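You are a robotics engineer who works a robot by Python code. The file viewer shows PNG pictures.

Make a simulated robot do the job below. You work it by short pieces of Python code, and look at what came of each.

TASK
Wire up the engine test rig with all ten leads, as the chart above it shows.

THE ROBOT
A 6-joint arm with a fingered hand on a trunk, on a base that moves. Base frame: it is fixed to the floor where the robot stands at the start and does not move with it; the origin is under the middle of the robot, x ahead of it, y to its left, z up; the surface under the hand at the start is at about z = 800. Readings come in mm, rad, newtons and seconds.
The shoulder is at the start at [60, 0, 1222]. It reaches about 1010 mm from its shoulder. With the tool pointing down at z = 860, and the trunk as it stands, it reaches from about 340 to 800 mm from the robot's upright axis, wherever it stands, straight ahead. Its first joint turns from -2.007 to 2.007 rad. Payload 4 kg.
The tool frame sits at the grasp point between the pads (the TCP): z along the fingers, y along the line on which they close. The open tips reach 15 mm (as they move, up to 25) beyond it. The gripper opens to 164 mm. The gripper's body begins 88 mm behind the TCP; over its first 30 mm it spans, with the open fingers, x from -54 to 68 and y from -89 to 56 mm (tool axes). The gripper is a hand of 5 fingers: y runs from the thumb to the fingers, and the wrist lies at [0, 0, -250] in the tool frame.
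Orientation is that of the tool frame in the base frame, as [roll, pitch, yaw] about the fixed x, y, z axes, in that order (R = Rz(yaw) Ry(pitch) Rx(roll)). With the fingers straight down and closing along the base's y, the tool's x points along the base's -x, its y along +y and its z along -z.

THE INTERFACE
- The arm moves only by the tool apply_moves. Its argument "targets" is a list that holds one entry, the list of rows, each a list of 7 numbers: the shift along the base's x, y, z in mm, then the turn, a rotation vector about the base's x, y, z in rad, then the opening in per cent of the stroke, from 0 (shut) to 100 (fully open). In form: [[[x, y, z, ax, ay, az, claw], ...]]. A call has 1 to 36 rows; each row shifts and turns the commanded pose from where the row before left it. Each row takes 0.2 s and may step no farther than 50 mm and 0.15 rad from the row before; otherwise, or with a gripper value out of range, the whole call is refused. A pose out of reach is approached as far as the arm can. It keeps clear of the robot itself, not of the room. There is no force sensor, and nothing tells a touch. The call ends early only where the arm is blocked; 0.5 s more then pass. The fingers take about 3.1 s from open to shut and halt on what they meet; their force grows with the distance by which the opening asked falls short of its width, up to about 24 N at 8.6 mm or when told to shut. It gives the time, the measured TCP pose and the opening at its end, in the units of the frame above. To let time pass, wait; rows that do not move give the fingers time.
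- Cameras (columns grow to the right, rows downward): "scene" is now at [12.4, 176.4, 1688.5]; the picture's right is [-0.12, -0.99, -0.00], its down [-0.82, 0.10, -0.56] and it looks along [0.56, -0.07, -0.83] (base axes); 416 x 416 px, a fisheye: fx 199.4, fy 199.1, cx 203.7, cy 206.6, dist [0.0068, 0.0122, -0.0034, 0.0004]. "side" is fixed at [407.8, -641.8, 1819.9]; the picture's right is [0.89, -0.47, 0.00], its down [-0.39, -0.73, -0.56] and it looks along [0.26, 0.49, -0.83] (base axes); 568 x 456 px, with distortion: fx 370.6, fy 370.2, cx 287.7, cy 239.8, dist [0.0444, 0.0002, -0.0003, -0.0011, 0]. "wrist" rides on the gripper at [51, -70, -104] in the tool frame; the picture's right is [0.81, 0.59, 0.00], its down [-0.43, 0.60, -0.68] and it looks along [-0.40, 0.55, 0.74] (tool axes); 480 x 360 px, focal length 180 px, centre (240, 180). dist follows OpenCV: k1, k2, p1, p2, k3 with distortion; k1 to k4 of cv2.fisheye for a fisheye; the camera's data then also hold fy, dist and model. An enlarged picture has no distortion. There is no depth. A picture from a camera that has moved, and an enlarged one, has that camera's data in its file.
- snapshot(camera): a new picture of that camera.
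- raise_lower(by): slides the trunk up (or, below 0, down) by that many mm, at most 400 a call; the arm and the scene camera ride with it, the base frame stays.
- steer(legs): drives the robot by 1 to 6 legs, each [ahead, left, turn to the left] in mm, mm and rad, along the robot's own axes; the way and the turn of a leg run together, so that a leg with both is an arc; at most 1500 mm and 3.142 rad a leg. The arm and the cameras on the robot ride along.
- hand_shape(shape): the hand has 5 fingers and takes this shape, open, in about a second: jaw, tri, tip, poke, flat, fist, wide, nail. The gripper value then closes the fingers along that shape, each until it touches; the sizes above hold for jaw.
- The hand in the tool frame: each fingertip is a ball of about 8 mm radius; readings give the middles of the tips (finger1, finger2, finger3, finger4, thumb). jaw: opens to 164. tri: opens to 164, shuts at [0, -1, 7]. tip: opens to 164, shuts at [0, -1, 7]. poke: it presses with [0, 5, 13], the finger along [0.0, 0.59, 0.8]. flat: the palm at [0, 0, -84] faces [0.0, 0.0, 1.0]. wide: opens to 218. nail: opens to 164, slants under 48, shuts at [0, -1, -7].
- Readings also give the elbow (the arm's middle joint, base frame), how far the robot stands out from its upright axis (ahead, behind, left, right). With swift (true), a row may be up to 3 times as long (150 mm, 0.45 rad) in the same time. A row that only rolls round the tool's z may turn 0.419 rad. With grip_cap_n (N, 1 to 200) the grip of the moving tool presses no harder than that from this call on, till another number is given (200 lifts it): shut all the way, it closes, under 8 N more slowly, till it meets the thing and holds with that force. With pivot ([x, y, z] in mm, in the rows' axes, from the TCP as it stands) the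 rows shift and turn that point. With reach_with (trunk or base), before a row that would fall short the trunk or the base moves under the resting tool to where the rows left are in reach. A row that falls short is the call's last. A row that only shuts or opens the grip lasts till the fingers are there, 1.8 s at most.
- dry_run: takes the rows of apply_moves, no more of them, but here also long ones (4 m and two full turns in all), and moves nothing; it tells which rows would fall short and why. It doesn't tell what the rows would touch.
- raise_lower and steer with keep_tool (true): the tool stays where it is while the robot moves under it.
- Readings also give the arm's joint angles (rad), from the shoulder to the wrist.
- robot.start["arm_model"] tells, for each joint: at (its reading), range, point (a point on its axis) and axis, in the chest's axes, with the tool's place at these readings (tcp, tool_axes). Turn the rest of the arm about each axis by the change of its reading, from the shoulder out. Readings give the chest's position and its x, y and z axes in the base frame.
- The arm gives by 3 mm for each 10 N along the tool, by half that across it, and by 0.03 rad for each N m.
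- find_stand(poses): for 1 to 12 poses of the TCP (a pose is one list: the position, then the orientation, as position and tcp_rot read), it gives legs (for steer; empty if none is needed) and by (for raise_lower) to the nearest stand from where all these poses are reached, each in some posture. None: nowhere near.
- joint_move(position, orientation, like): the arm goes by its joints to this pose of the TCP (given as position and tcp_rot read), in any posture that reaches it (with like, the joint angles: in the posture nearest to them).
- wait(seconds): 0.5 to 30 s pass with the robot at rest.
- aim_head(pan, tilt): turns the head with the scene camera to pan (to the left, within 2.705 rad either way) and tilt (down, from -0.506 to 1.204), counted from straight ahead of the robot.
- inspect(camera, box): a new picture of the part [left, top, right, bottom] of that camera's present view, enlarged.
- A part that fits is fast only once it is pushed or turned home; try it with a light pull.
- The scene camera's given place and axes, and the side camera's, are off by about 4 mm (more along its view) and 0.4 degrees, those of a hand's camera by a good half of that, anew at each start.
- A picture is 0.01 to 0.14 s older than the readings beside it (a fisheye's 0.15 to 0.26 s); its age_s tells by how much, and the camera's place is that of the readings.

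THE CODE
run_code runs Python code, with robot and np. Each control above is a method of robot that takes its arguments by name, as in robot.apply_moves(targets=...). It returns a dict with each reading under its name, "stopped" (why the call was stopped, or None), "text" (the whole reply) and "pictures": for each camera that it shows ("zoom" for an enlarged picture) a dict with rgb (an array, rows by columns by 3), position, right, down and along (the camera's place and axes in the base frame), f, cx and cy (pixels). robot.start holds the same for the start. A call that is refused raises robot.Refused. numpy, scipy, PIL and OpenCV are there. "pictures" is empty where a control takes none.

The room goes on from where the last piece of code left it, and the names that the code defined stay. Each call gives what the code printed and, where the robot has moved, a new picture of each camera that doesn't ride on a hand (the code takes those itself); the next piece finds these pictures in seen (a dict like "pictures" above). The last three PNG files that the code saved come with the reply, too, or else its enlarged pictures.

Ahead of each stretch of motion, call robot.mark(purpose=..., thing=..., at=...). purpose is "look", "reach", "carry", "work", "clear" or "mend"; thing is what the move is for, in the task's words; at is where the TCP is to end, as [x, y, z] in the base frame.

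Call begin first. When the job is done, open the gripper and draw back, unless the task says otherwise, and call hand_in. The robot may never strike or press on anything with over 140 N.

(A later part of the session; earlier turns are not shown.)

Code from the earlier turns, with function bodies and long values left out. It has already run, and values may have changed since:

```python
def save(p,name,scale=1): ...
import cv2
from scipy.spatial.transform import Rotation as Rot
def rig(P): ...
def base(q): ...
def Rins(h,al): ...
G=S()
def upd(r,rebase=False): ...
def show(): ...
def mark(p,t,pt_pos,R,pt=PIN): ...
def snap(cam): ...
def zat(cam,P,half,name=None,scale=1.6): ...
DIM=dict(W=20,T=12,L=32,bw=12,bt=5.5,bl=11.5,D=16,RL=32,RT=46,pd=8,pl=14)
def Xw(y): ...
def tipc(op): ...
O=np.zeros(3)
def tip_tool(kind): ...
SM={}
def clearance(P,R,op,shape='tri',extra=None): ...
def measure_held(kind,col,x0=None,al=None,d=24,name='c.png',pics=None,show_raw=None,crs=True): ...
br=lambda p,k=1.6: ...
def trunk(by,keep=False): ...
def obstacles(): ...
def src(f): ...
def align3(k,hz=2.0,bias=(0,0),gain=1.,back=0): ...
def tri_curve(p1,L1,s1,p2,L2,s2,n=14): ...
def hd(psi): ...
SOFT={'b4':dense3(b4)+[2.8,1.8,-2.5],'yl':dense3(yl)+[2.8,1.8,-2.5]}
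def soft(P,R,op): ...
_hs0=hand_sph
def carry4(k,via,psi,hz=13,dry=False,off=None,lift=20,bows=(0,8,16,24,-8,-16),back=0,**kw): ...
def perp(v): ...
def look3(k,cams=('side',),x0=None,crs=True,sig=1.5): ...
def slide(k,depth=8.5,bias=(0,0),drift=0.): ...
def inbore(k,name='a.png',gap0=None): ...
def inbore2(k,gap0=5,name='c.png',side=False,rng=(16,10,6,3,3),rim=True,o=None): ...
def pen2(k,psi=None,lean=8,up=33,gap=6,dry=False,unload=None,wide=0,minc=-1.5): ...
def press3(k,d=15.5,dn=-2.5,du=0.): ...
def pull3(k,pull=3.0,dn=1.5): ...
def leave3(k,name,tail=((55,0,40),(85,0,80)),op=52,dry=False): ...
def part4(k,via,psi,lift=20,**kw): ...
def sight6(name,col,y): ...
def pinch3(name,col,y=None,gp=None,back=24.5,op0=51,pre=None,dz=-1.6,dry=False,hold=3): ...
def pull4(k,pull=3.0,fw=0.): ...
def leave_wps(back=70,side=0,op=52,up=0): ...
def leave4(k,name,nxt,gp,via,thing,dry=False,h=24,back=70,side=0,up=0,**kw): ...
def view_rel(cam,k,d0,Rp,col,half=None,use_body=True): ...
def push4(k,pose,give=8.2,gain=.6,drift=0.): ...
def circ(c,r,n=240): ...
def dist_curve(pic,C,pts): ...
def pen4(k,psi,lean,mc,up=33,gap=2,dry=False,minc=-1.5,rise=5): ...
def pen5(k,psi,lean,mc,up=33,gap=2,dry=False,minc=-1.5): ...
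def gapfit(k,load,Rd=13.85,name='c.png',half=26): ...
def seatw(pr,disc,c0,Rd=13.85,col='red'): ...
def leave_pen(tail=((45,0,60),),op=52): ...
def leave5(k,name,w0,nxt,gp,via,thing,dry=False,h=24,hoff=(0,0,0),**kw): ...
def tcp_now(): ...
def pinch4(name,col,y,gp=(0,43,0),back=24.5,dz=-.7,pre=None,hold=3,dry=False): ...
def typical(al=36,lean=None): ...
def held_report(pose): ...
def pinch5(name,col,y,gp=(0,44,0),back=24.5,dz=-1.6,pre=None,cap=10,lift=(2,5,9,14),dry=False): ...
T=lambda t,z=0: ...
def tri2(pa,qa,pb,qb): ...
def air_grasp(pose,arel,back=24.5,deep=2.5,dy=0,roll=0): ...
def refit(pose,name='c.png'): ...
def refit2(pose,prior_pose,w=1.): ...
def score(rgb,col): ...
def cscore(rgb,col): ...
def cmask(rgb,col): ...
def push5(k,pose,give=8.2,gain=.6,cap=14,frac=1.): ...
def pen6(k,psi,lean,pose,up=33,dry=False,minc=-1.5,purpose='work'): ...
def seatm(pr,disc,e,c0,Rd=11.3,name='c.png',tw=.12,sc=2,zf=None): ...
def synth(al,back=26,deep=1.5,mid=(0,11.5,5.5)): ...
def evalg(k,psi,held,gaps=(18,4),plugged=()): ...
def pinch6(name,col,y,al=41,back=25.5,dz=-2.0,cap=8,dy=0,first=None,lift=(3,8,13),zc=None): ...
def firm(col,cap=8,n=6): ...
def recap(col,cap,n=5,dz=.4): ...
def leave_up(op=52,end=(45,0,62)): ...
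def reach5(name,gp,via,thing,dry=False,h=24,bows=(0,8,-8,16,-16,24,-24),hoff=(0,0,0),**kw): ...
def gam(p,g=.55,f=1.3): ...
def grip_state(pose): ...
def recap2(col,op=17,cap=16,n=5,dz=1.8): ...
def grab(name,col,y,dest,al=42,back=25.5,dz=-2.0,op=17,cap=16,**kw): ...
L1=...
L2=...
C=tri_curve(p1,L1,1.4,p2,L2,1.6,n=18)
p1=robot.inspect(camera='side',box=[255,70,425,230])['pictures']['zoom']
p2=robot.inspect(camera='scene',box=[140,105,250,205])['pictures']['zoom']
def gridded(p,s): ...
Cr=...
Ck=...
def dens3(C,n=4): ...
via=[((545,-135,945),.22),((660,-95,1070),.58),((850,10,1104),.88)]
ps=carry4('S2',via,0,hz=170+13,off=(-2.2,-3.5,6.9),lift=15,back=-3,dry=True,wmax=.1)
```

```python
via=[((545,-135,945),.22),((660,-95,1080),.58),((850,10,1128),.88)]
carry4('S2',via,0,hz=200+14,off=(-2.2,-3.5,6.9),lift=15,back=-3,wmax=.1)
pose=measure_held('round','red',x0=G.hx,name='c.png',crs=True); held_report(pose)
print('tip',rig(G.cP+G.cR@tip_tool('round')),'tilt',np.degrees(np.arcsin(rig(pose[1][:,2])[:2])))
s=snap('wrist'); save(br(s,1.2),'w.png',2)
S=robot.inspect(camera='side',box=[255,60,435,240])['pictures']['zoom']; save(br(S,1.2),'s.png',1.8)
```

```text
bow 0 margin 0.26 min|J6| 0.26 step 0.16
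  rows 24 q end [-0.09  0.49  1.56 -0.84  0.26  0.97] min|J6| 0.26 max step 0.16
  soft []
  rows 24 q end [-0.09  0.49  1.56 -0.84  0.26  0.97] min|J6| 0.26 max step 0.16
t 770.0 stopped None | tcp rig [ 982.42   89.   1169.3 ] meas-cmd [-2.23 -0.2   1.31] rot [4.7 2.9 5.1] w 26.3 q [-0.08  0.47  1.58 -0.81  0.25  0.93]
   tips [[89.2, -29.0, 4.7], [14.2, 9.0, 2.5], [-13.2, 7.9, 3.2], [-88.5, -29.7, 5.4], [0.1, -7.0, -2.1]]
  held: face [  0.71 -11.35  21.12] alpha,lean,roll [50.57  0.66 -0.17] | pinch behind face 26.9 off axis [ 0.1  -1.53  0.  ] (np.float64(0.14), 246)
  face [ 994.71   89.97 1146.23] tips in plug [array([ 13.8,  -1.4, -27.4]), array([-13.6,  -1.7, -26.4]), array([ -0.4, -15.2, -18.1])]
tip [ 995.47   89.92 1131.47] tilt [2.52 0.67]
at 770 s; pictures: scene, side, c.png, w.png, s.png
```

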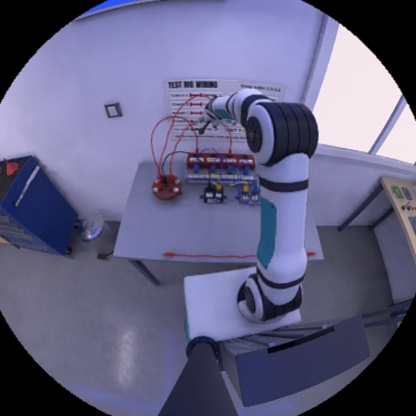

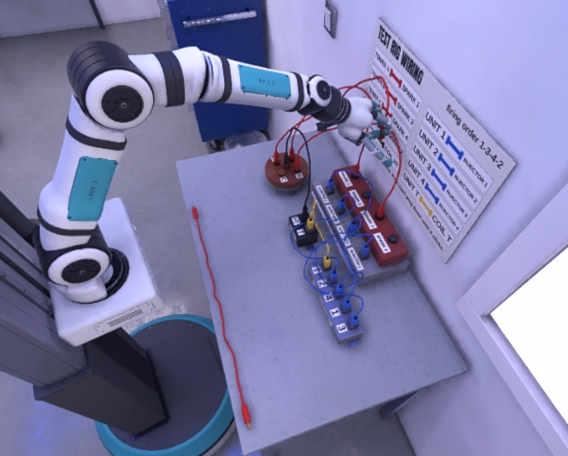

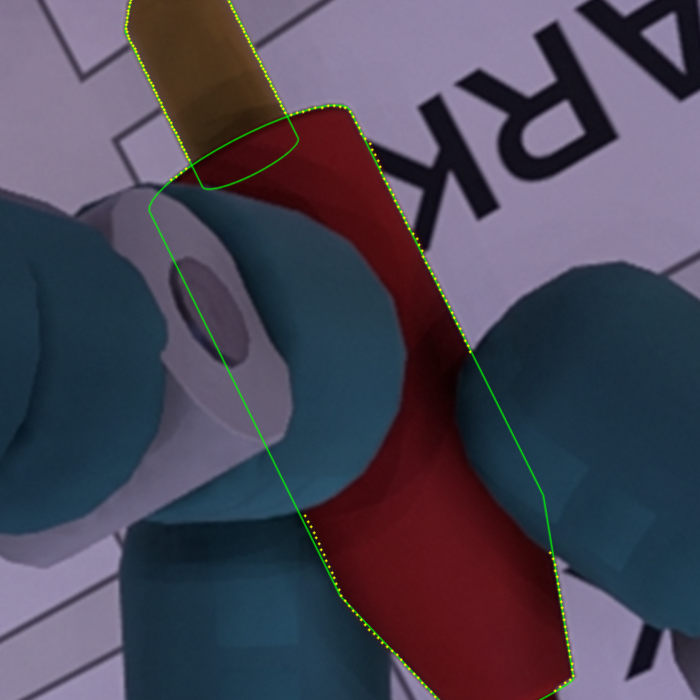

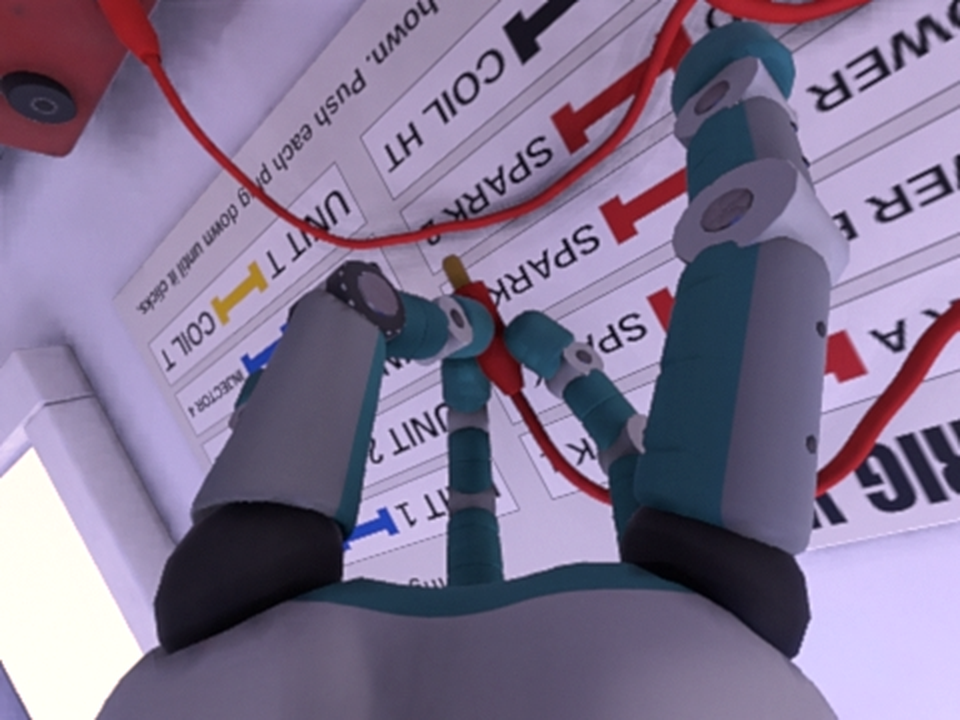

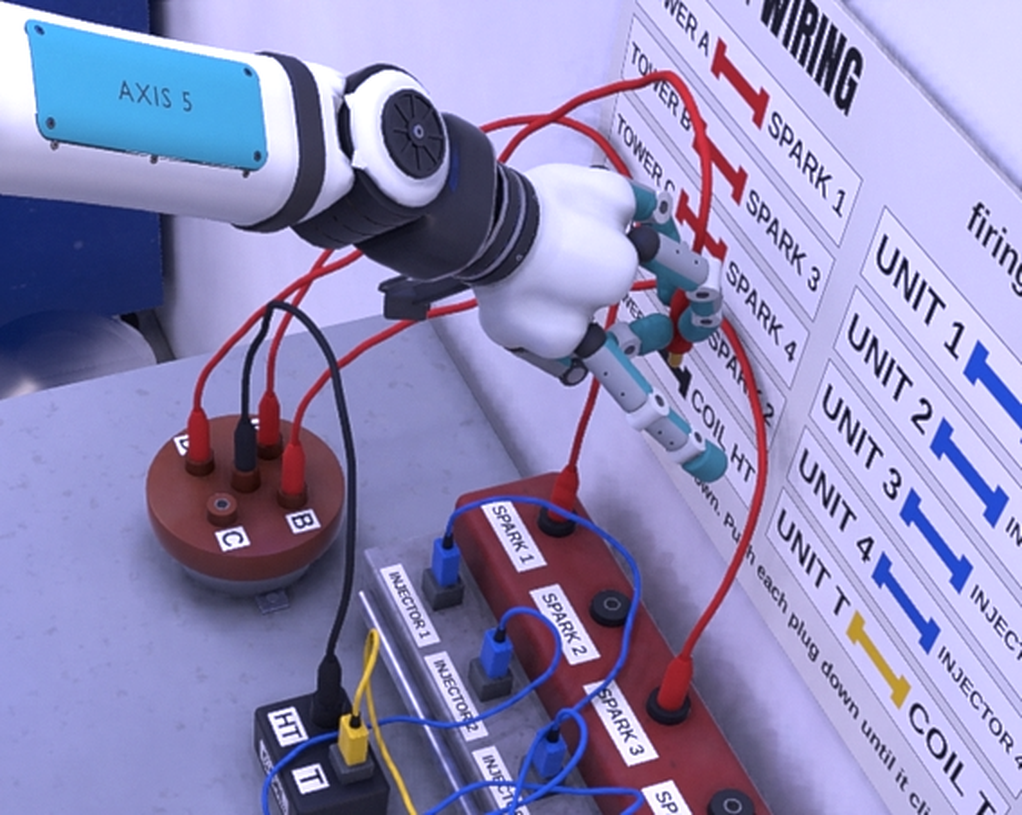

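```python
mark('carry',G.thing,base(SM['S2']+G.off),G.cR,tip_tool('round'))
trunk(-200)
look3('S2'); held_report(G.pose)
s=snap('wrist'); save(br(s,1.3),'w.png',2)
```

```text
t 773.1 stopped None | tcp rig [982.49  88.51 970.1 ] meas-cmd [-2.15 -0.7   2.11] rot [1.7 4.9 4.1] w 21.9 q [-0.08  0.48  1.58 -0.82  0.25  0.94]
   tips [[88.7, -28.9, 6.0], [13.7, 7.2, 3.7], [-13.1, 7.5, 3.9], [-88.5, -29.7, 5.4], [-0.4, -6.7, 0.6]]
  chest [165.66 -54.43 979.2 ]
  held: face [  0.9  -11.15  22.83] alpha,lean,roll [47.81  1.16 -0.02] | pinch behind face 26.5 off axis [-0.07 -1.68 -0.  ] (np.float64(0.13), 249)
   side moves it by [-0.93 -0.21] sigma [0.34 0.27] edges 38 10 rim 40
  wrist alone [ 2.09  1.52 14.12] rim 40 prior [ 2.78  1.26 13.83] | tip - hole [ 1.97  1.63 14.23] misfit 0.7 tilt n,u [5.16 1.01] off [-1.48 -4.68  6.07]
  face [996.16  90.09 945.33] tips in plug [array([ 13.3,  -1.9, -26.2]), array([-13.5,  -1.5, -26.8]), array([ -0.9, -13.5, -18.2])]
at 773 s; pictures: scene, side, c.png, a.png, w.png
```

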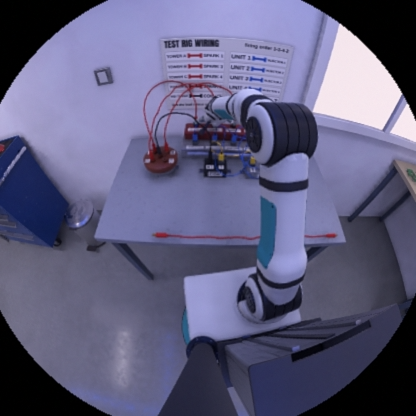

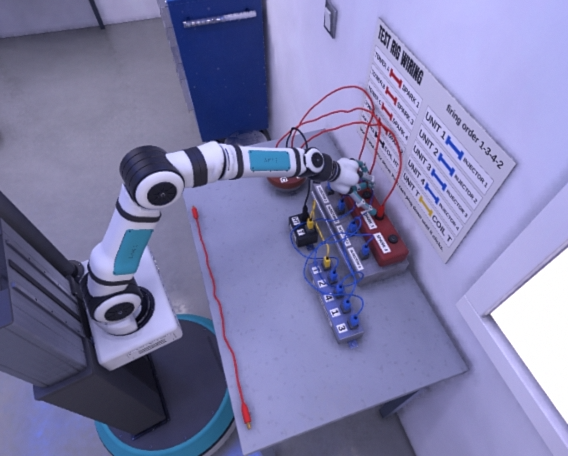

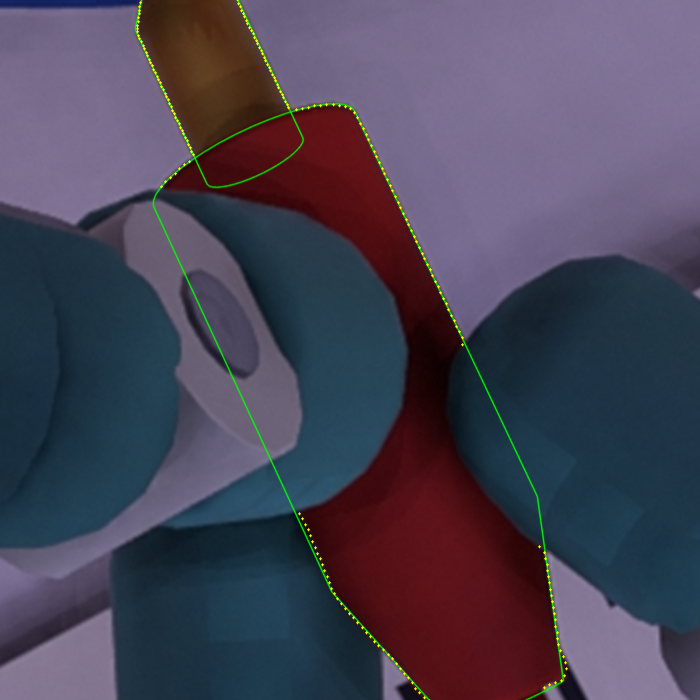

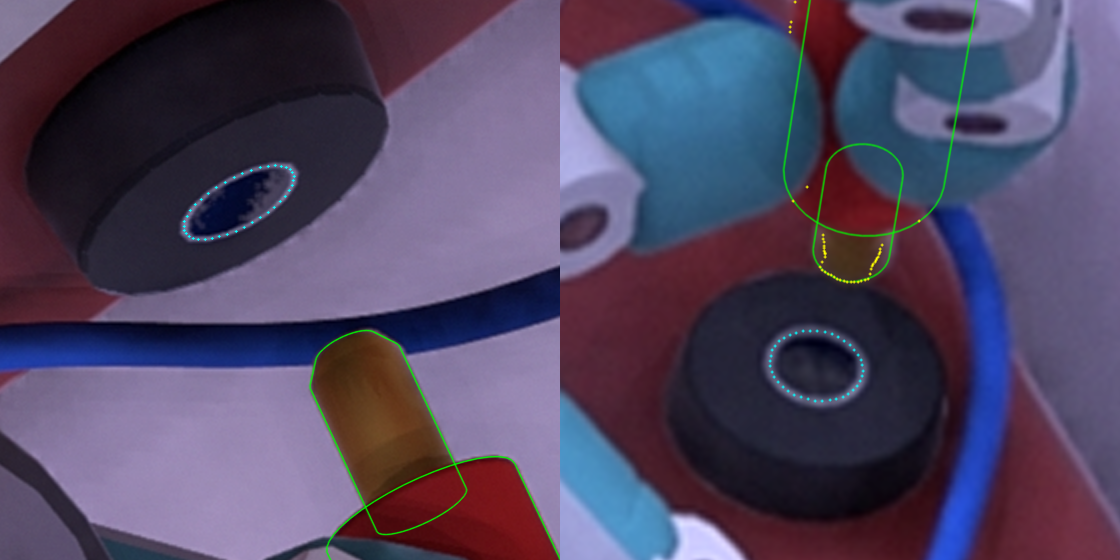

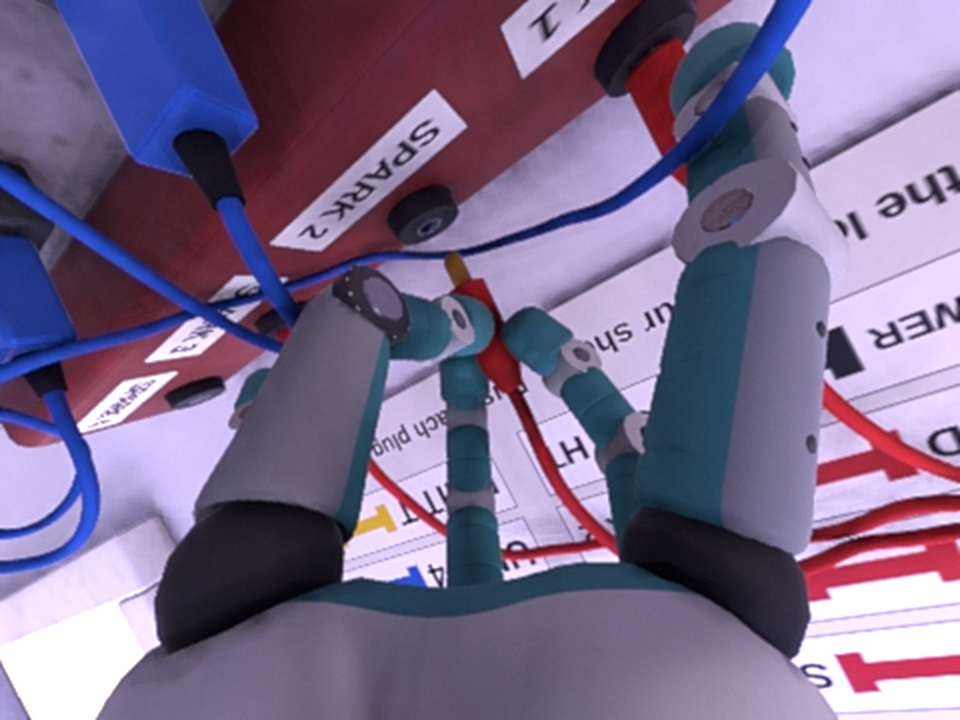

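```python
align3('S2',hz=3.5,back=1.5,bias=(-.3,0))
look3('S2',crs=False); held_report(G.pose)
```

```text
t 774.2 stopped None | tcp rig [984.81  86.64 961.4 ] meas-cmd [-1.98 -1.6   2.9 ] rot [-3.9  8.9  4.9] w 17.2 q [-0.07  0.52  1.47 -0.48  0.39  0.58]
   tips [[88.7, -29.2, 5.2], [13.8, 8.5, 5.0], [-13.5, 7.6, 6.6], [-88.5, -29.7, 5.4], [-1.2, -10.0, 3.5]]
  held: face [  1.16 -10.33  24.82] alpha,lean,roll [48.52  1.84  0.07] | pinch behind face 26.4 off axis [-0.17 -2.07  0.  ] (np.float64(0.14), 250)
   side moves it by [-0.55 -2.35] sigma [0.65 0.79] edges 0 13 rim 40
  wrist alone [ 0.57 -0.44  2.64] rim 40 prior [ 0.84 -0.54  2.51] | tip - hole [-0.26  0.03  3.2 ] misfit 2.6 tilt n,u [-2.42  0.33] off [ 0.14 -4.51  5.54]
  face [997.5   88.84 933.83] tips in plug [array([ 13.5,  -2.4, -26.8]), array([-13.8,  -1.8, -26. ]), array([ -1.9, -15.7, -14.4])]
at 776 s; pictures: scene, side, c.png, a.png
```

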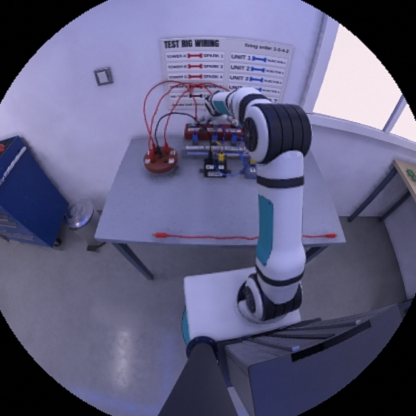

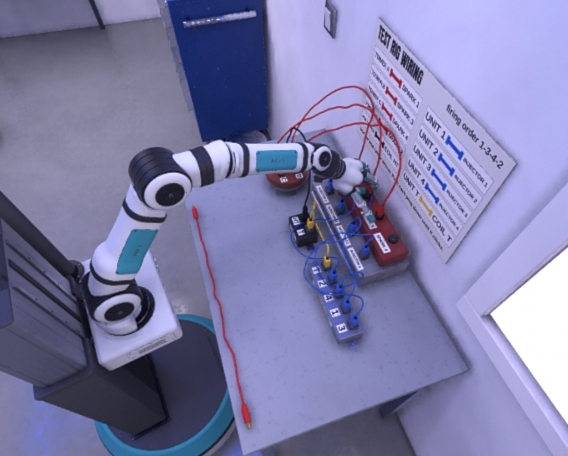

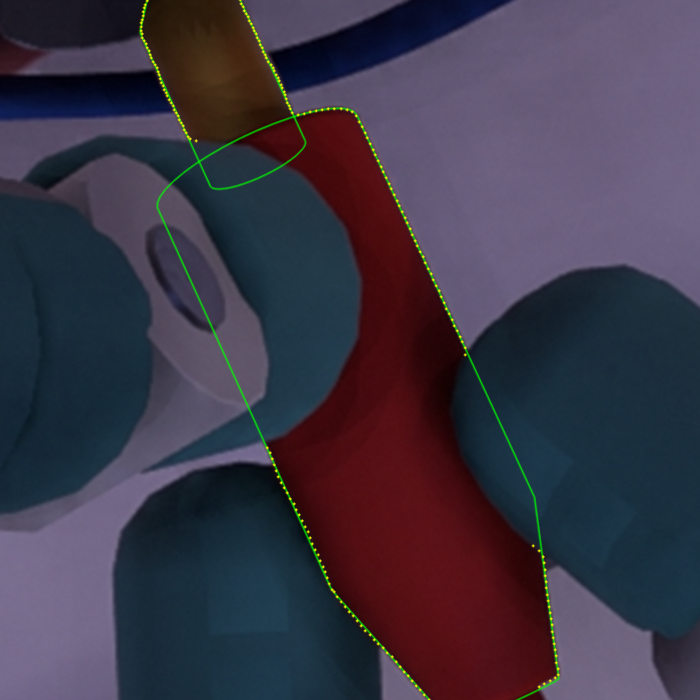

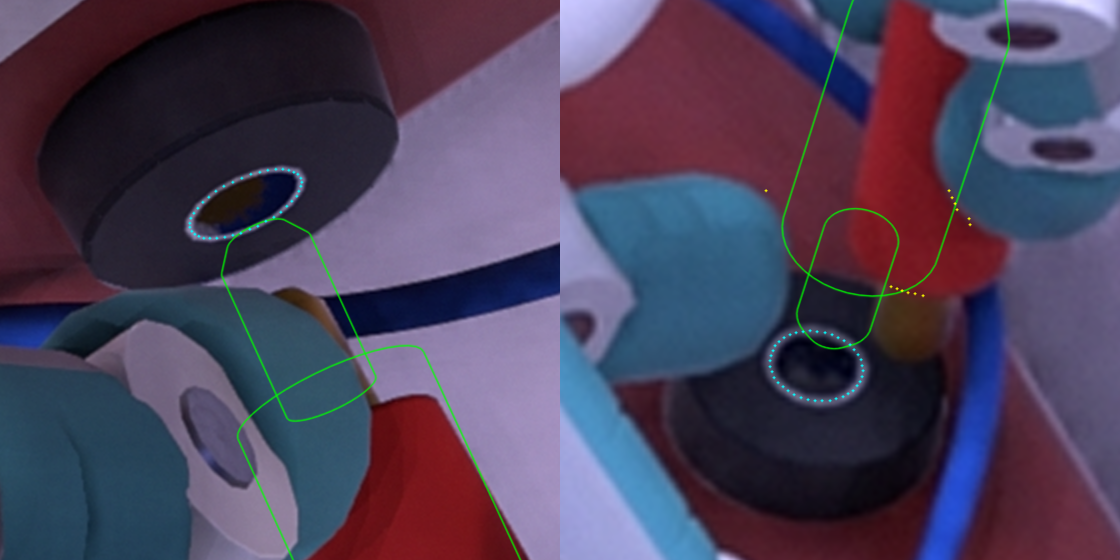

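```python
S=zat('side',base(SM['S2']+[0,0,20]),22); save(br(S,1.5),'s.png',1.5)
s=snap('wrist'); save(br(s,1.3),'w.png',2)
r=robot.snapshot(camera='wrist'); print(r['text'][:1500])
pose=measure_held('round','red',x0=G.hx,name='c.png',crs=True); print(G.open)
```

```text
taken
  held: face [-0.6  -4.68 26.65] alpha,lean,roll [48.31 -1.72  0.29] | pinch behind face 23.4 off axis [ 0.01 -7.1  -0.  ] (np.float64(0.11), 210)
17.0
at 776 s; pictures: s.png, w.png, c.png
```

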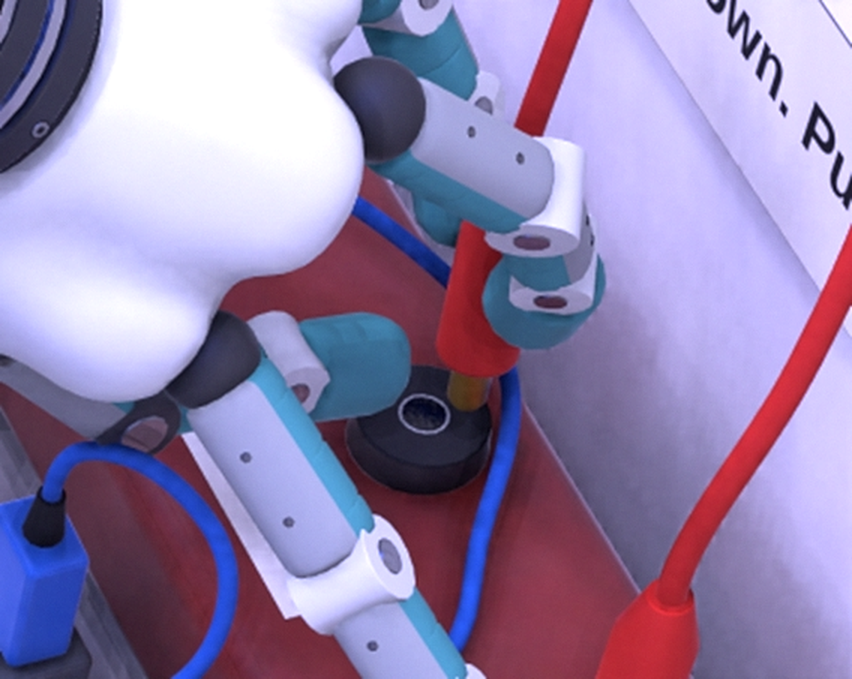

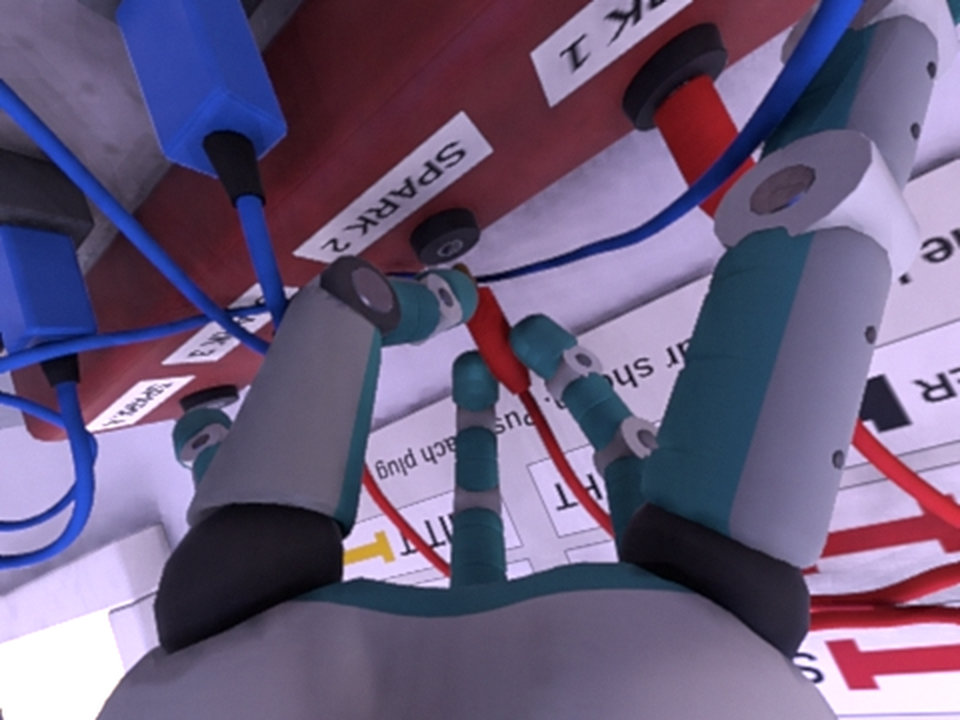

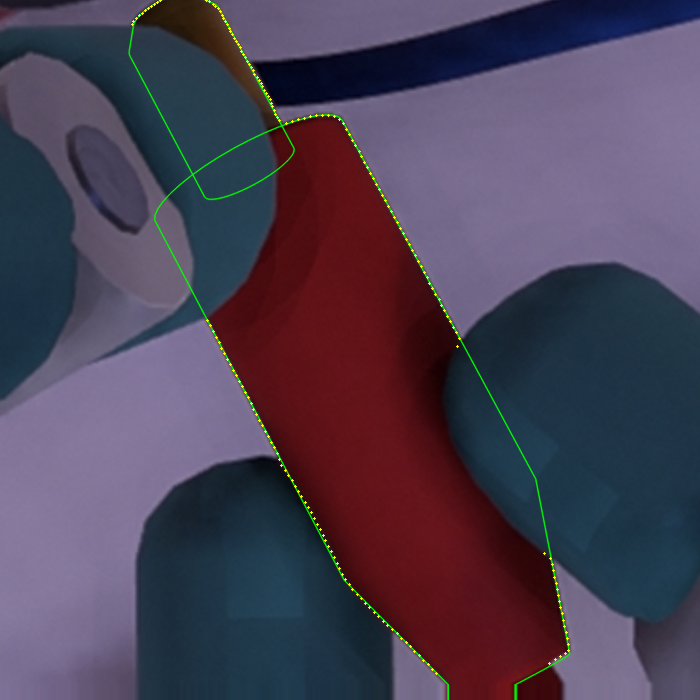

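```python
r=robot.wait(seconds=.5); upd(r); show()
pose=measure_held('round','red',x0=G.hx,name='c.png',crs=False); held_report(pose)
print('tip-hole',rig(pose[0]+pose[1][:,2]*DIM['pl'])-(SM['S2']+[-1,-4.5,6.]))
```

```text
t 776.4 stopped None | tcp rig [984.79  86.74 961.2 ] meas-cmd [-2.  -1.5  2.7] rot [-3.9  8.9  4.9] w 16.8 q [-0.07  0.52  1.47 -0.48  0.39  0.59]
   tips [[113.1, -36.7, -11.9], [13.3, 14.3, 7.4], [-12.8, 15.2, 8.2], [-111.2, -36.1, -9.7], [0.0, -16.2, 7.7]]
  held: face [-0.41 -4.76 27.16] alpha,lean,roll [47.94 -1.41  0.32] | pinch behind face 27.5 off axis [-0.03 -1.3  -0.  ] (np.float64(0.13), 219)
  face [1003.06   87.37  936.26] tips in plug [array([ 13. ,  -2. , -27.7]), array([-13.1,  -0.6, -27.2]), array([  0.2, -22.1,  -4.6])]
tip-hole [ 6.59 -2.28  5.19]
at 776 s; pictures: scene, side, c.png
```

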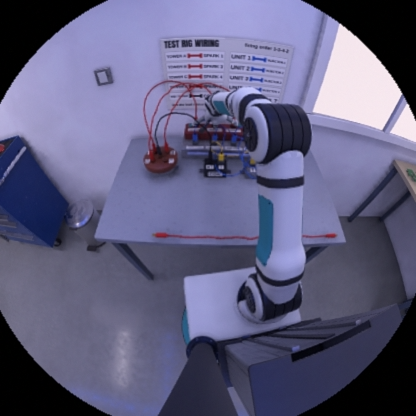

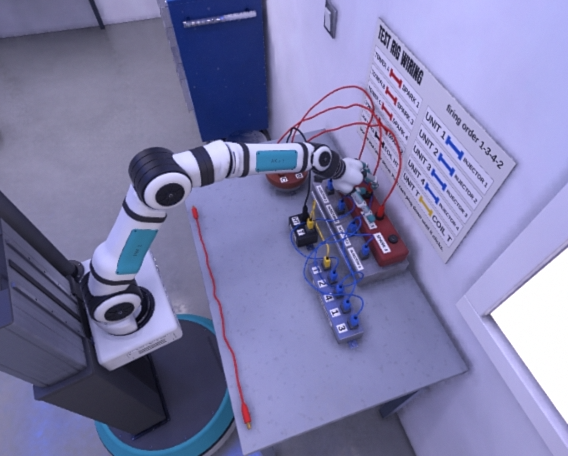

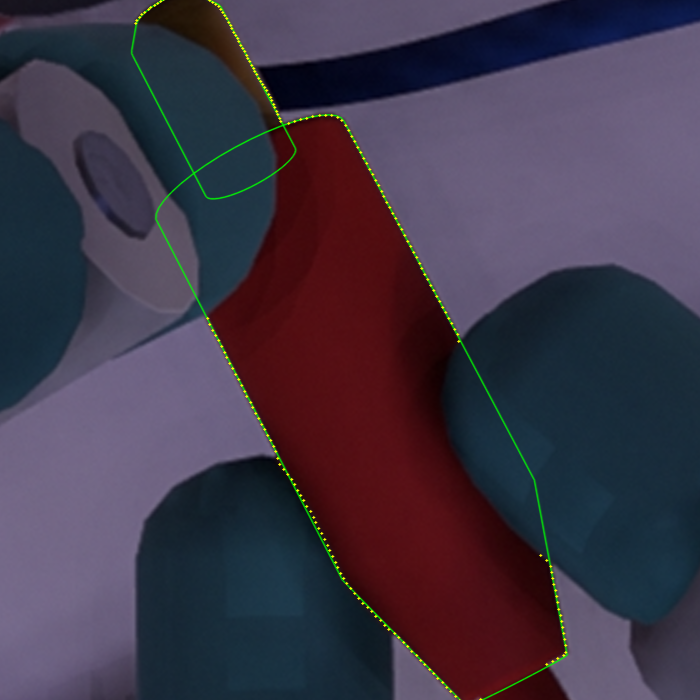

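```python
mark('mend',G.thing,G.cP,G.cR,O)
pose=recap('red',14,n=6,dz=.1)
look3('S2',crs=False); held_report(G.pose)
```

```text
t 779.1 stopped None | tcp rig [983.91  87.21 961.1 ] meas-cmd [-2.88 -1.03  2.  ] rot [-3.9  6.9  4.9] w 1.7 q [-0.08  0.52  1.48 -0.48  0.39  0.59]
   tips [[96.8, -31.8, 1.9], [10.6, 6.9, 4.6], [-11.0, 6.9, 4.9], [-90.8, -30.1, 4.0], [-0.9, 8.0, -1.0]]
  held: face [-14.46 -13.77  40.25] alpha,lean,roll [ 77.53 -28.88  -0.19] | pinch behind face 31.3 off axis [ -0.87 -30.2   -0.  ] (np.float64(0.12), 214)
  face [1006.42   72.94  921.69] tips in plug [array([  8.6, -30.3, -36.5]), array([-10.3, -30.1, -26. ]), array([ -2.6, -35.6, -33. ])]
  held: face [-14.46 -13.75  40.27] alpha,lean,roll [ 77.45 -28.9   -0.17] | pinch behind face 31.3 off axis [ -0.9  -30.19  -0.  ] (np.float64(0.14), 215)
   side moves it by [1.28 0.02] sigma [0.27 0.27] edges 56 127 rim 40
  wrist alone [  2.11 -22.76  -5.33] rim 40 prior [  2.44 -22.88  -5.48] | tip - hole [  3.64 -23.32  -5.99] misfit 0.9 tilt n,u [-26.78 -30.38] off [-0.86 -4.63  6.5 ]
  face [1006.45   72.94  921.7 ] tips in plug [array([  8.5, -30.3, -36.5]), array([-10.3, -30.1, -26. ]), array([ -2.6, -35.6, -33. ])]
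at 779 s; pictures: scene, side, c.png, a.png
```

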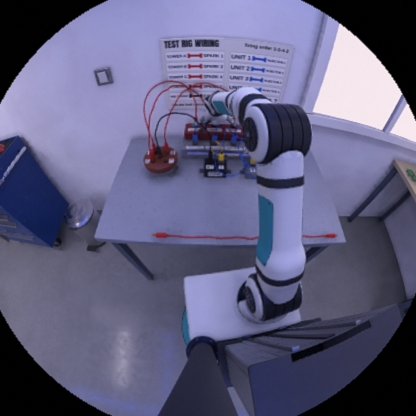

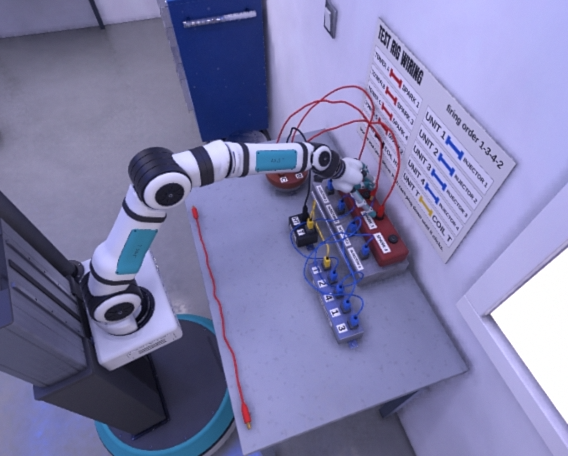

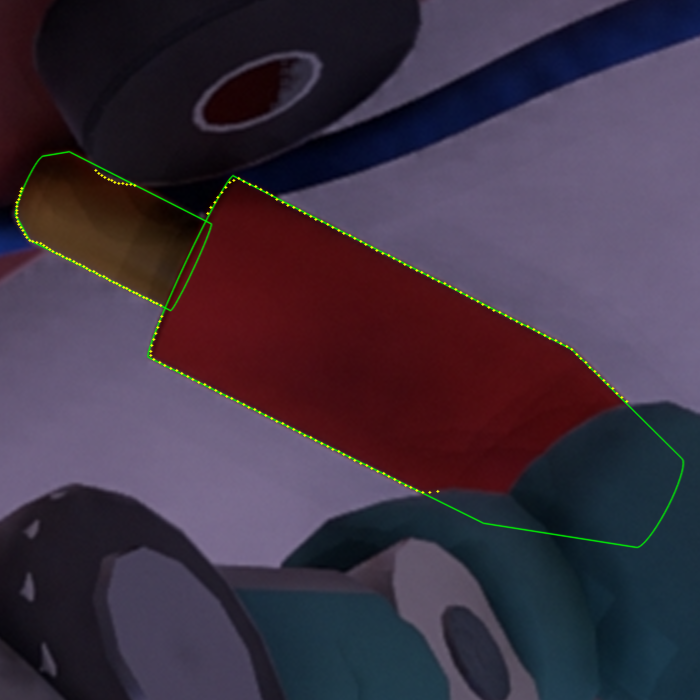

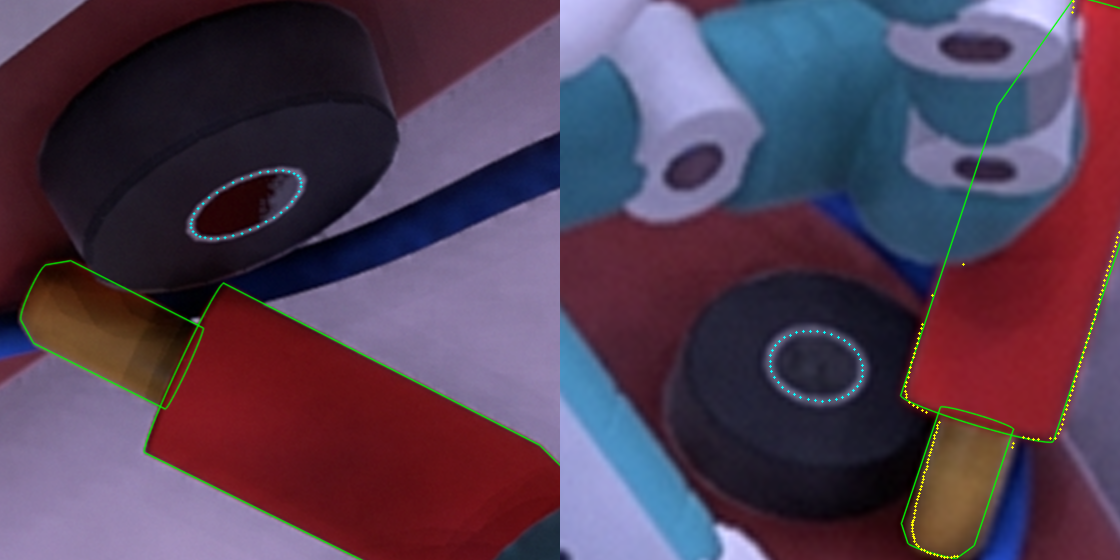

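```python
S=zat('side',base(SM['S2']+[10,0,40]),45); save(br(S,1.3),'s.png',1.8)
s=snap('wrist'); save(br(s,1.3),'w.png',2)
S=robot.inspect(camera='scene',box=[130,65,250,185])['pictures']['zoom']; save(br(S,1.2),'a.png',2.2)
print(rig(G.pose[0]),rig(G.pose[1][:,2]))
```

```text
[1006.45   72.94  921.7 ] [-0.45 -0.51 -0.74]
at 779 s; pictures: s.png, w.png, a.png
```

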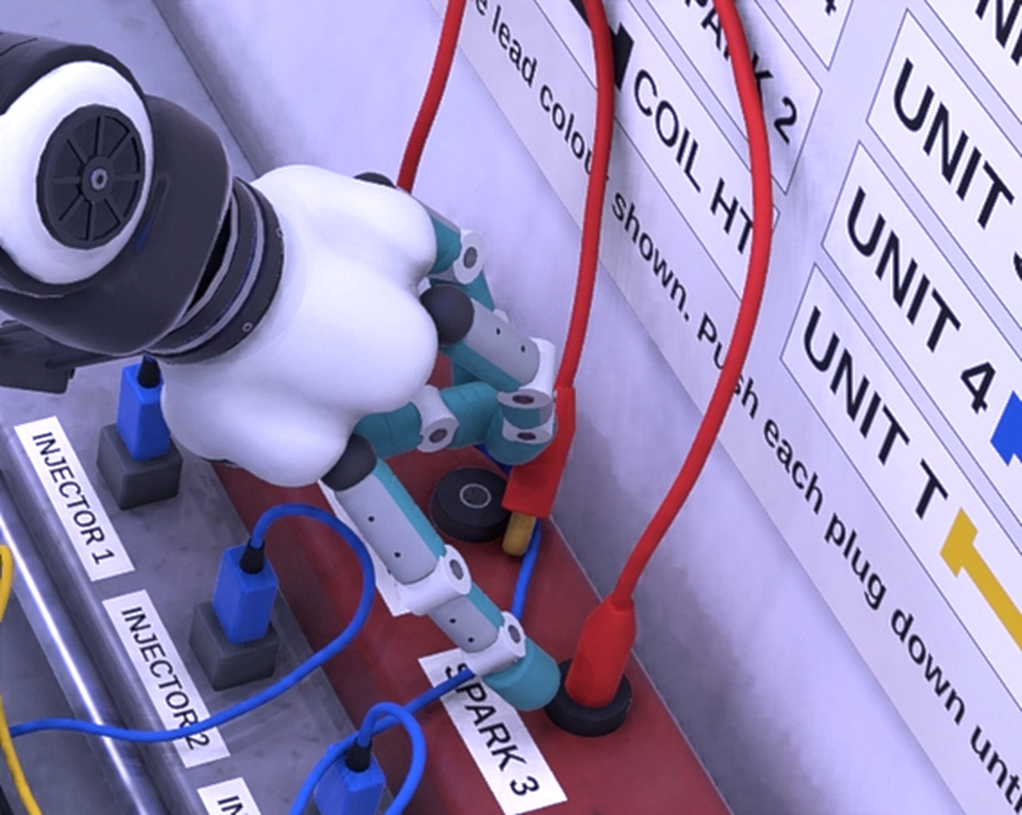

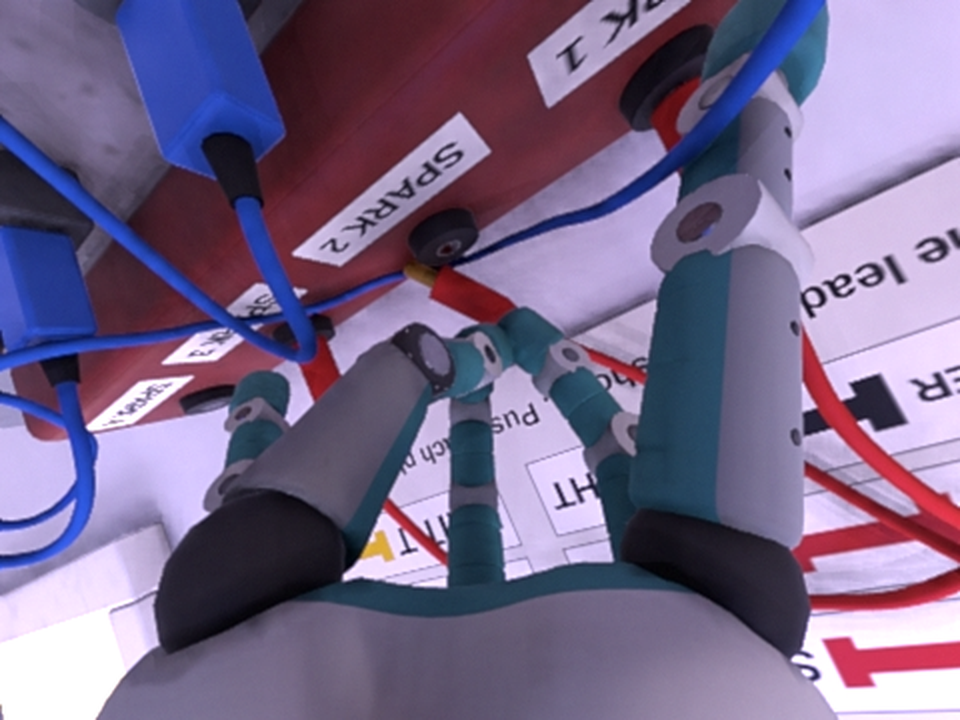

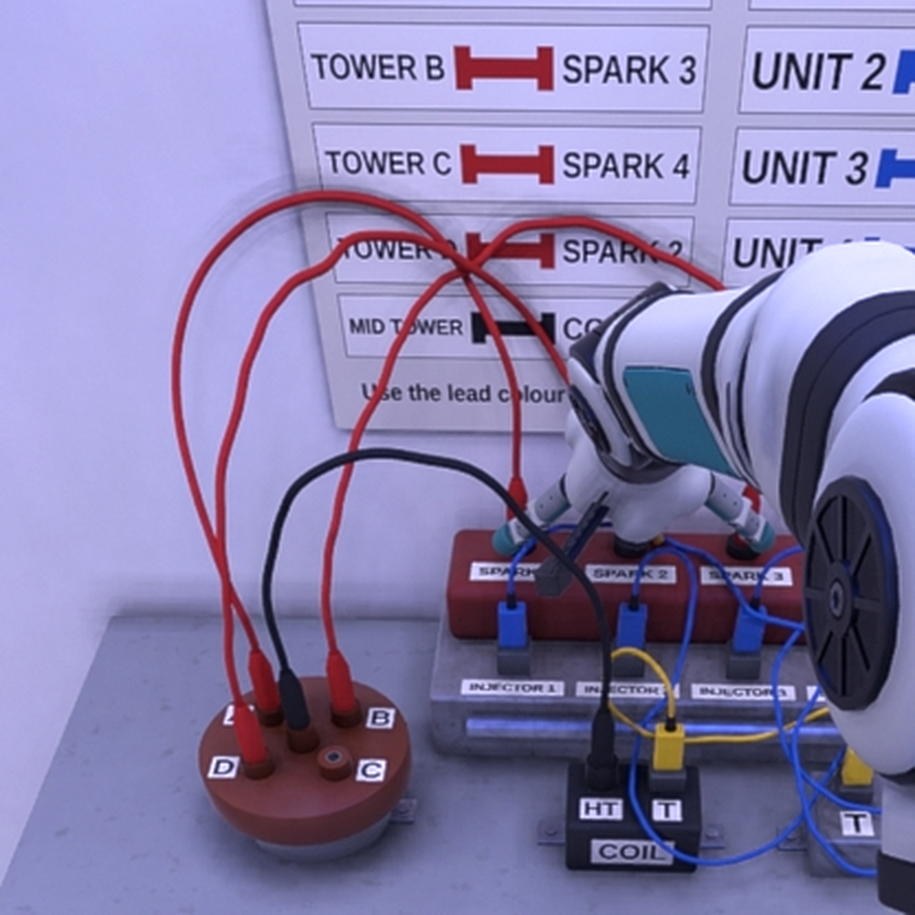

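```python
bx,cy=obstacles(); print([(b[0],np.round(b[1:],0).tolist()) for b in bx if b[0] in('wall','cover','head','block','chart') or 'I1' in b[0]])
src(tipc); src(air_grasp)
PF=G.pose[0].copy(); PA=G.pose[1][:,2].copy()
def Rgen(psi,lean,roll):
    R=Rins(hd(psi),lean); return Rot.from_rotvec(hd(psi)*np.radians(roll)).as_matrix()@R
def rel_ang(R,a):
    t=R.T@a; return np.degrees(np.arctan2(-t[1],t[2])),np.degrees(np.arcsin(t[0]))
out=[]
cor=base([0,0,0])
for psi in range(-10,51,5):
    for lean in range(10,41,5):
        for roll in range(-36,37,4):
            R=Rgen(psi,lean,roll); al,sk=rel_ang(R,PA)
            if abs(sk)>16 or al>62: continue
            pin=PF-PA*28; c={}
            for op,shape_op in ((44,44),(32,17)):
                P=pin-R@tipc(op)
                for k,d in clearance(P,R,shape_op).items(): c[k]=min(c.get(k,99),d)
            cs=sorted(c.items(),key=lambda a:a[1]); out.append((cs[0][1],psi,lean,roll,al,sk,['%s-%s %.0f'%(*a,b) for a,b in cs[:3]]))
for lim in (3,6,10,16):
    print('skew <',lim)
    for o in sorted([o for o in out if abs(o[5])<lim],key=lambda o:-o[0])[:6]: print('  %.1f psi %d lean %d roll %d alpha %.0f skew %.0f'%o[:6],o[6])
```

```text
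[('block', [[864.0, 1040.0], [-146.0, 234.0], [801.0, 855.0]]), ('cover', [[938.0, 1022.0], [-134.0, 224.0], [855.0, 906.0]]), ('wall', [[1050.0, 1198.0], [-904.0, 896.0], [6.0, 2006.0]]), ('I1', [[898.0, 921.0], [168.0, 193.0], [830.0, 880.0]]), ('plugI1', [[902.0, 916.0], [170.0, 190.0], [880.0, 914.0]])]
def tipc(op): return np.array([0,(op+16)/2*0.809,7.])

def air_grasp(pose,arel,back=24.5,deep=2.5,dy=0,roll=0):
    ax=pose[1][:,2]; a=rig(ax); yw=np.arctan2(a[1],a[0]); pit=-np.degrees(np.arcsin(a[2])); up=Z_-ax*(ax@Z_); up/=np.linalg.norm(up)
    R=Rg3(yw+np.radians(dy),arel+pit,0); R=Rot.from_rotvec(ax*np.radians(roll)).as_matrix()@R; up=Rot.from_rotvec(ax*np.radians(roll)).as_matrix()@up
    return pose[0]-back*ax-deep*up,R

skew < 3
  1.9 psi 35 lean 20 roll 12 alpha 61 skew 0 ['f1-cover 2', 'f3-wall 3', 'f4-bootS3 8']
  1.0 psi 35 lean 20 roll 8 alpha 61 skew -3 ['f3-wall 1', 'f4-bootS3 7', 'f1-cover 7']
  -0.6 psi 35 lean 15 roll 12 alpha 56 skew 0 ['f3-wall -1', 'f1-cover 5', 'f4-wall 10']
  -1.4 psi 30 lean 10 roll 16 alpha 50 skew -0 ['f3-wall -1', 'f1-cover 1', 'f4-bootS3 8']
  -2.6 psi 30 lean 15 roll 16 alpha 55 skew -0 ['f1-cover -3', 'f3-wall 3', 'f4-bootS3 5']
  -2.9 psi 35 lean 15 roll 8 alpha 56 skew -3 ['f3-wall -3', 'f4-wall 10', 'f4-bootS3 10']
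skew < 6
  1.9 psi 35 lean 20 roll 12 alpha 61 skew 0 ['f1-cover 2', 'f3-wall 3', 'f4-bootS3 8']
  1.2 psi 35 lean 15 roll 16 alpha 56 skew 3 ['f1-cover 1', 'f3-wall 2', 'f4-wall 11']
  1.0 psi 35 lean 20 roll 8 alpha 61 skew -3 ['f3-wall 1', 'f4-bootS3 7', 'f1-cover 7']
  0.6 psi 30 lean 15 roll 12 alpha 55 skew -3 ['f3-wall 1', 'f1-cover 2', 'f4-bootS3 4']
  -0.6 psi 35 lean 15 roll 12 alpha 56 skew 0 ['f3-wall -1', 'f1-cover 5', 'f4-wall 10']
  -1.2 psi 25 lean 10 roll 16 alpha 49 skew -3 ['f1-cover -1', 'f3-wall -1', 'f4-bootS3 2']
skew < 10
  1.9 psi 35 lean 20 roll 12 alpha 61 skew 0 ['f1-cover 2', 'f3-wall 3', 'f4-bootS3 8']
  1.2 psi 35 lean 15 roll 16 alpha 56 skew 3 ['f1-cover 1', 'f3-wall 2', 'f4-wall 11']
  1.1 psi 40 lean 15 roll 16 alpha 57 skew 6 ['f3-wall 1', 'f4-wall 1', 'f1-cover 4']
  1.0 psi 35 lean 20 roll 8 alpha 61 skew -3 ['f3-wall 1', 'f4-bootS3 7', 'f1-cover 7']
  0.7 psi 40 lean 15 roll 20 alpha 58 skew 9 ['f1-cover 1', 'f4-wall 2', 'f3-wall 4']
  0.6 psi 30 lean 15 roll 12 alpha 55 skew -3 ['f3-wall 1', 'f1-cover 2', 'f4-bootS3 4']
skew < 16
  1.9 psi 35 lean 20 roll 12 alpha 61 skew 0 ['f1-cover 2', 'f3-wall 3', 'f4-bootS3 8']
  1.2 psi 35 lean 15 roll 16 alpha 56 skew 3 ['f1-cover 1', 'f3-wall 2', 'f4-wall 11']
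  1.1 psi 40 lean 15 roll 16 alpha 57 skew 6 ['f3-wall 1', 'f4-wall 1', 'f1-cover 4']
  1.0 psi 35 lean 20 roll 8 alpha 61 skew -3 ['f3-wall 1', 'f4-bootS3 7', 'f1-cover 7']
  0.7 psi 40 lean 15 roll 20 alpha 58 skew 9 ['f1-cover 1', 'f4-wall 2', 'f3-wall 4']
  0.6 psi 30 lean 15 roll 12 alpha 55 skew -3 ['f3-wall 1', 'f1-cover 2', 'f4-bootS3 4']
at 779 s; pictures: none, as the robot has not moved
```

```python
p1=robot.inspect(camera='side',box=[370,120,450,200])['pictures']['zoom']; p2=robot.inspect(camera='scene',box=[165,75,215,125])['pictures']['zoom']
save(gridded(p1,2),'s.png'); save(gridded(p2,2),'w.png')
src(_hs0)
```

```text
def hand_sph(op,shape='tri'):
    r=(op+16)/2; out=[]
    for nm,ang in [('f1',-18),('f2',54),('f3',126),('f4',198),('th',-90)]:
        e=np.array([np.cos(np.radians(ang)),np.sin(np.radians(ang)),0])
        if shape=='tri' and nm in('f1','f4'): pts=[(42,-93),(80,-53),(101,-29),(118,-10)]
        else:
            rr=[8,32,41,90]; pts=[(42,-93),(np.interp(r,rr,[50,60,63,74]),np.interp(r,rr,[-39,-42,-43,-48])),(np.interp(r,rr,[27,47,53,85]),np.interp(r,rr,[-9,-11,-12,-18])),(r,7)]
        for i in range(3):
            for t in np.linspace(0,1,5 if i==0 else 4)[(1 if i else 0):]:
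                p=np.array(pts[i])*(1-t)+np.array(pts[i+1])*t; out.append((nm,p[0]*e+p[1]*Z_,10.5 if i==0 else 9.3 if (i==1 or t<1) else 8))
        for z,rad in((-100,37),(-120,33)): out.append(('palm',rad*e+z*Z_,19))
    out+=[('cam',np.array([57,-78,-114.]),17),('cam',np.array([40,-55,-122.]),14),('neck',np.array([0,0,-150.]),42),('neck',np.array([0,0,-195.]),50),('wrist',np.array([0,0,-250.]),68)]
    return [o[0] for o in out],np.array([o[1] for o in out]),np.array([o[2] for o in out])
at 779 s; pictures: s.png, w.png
```

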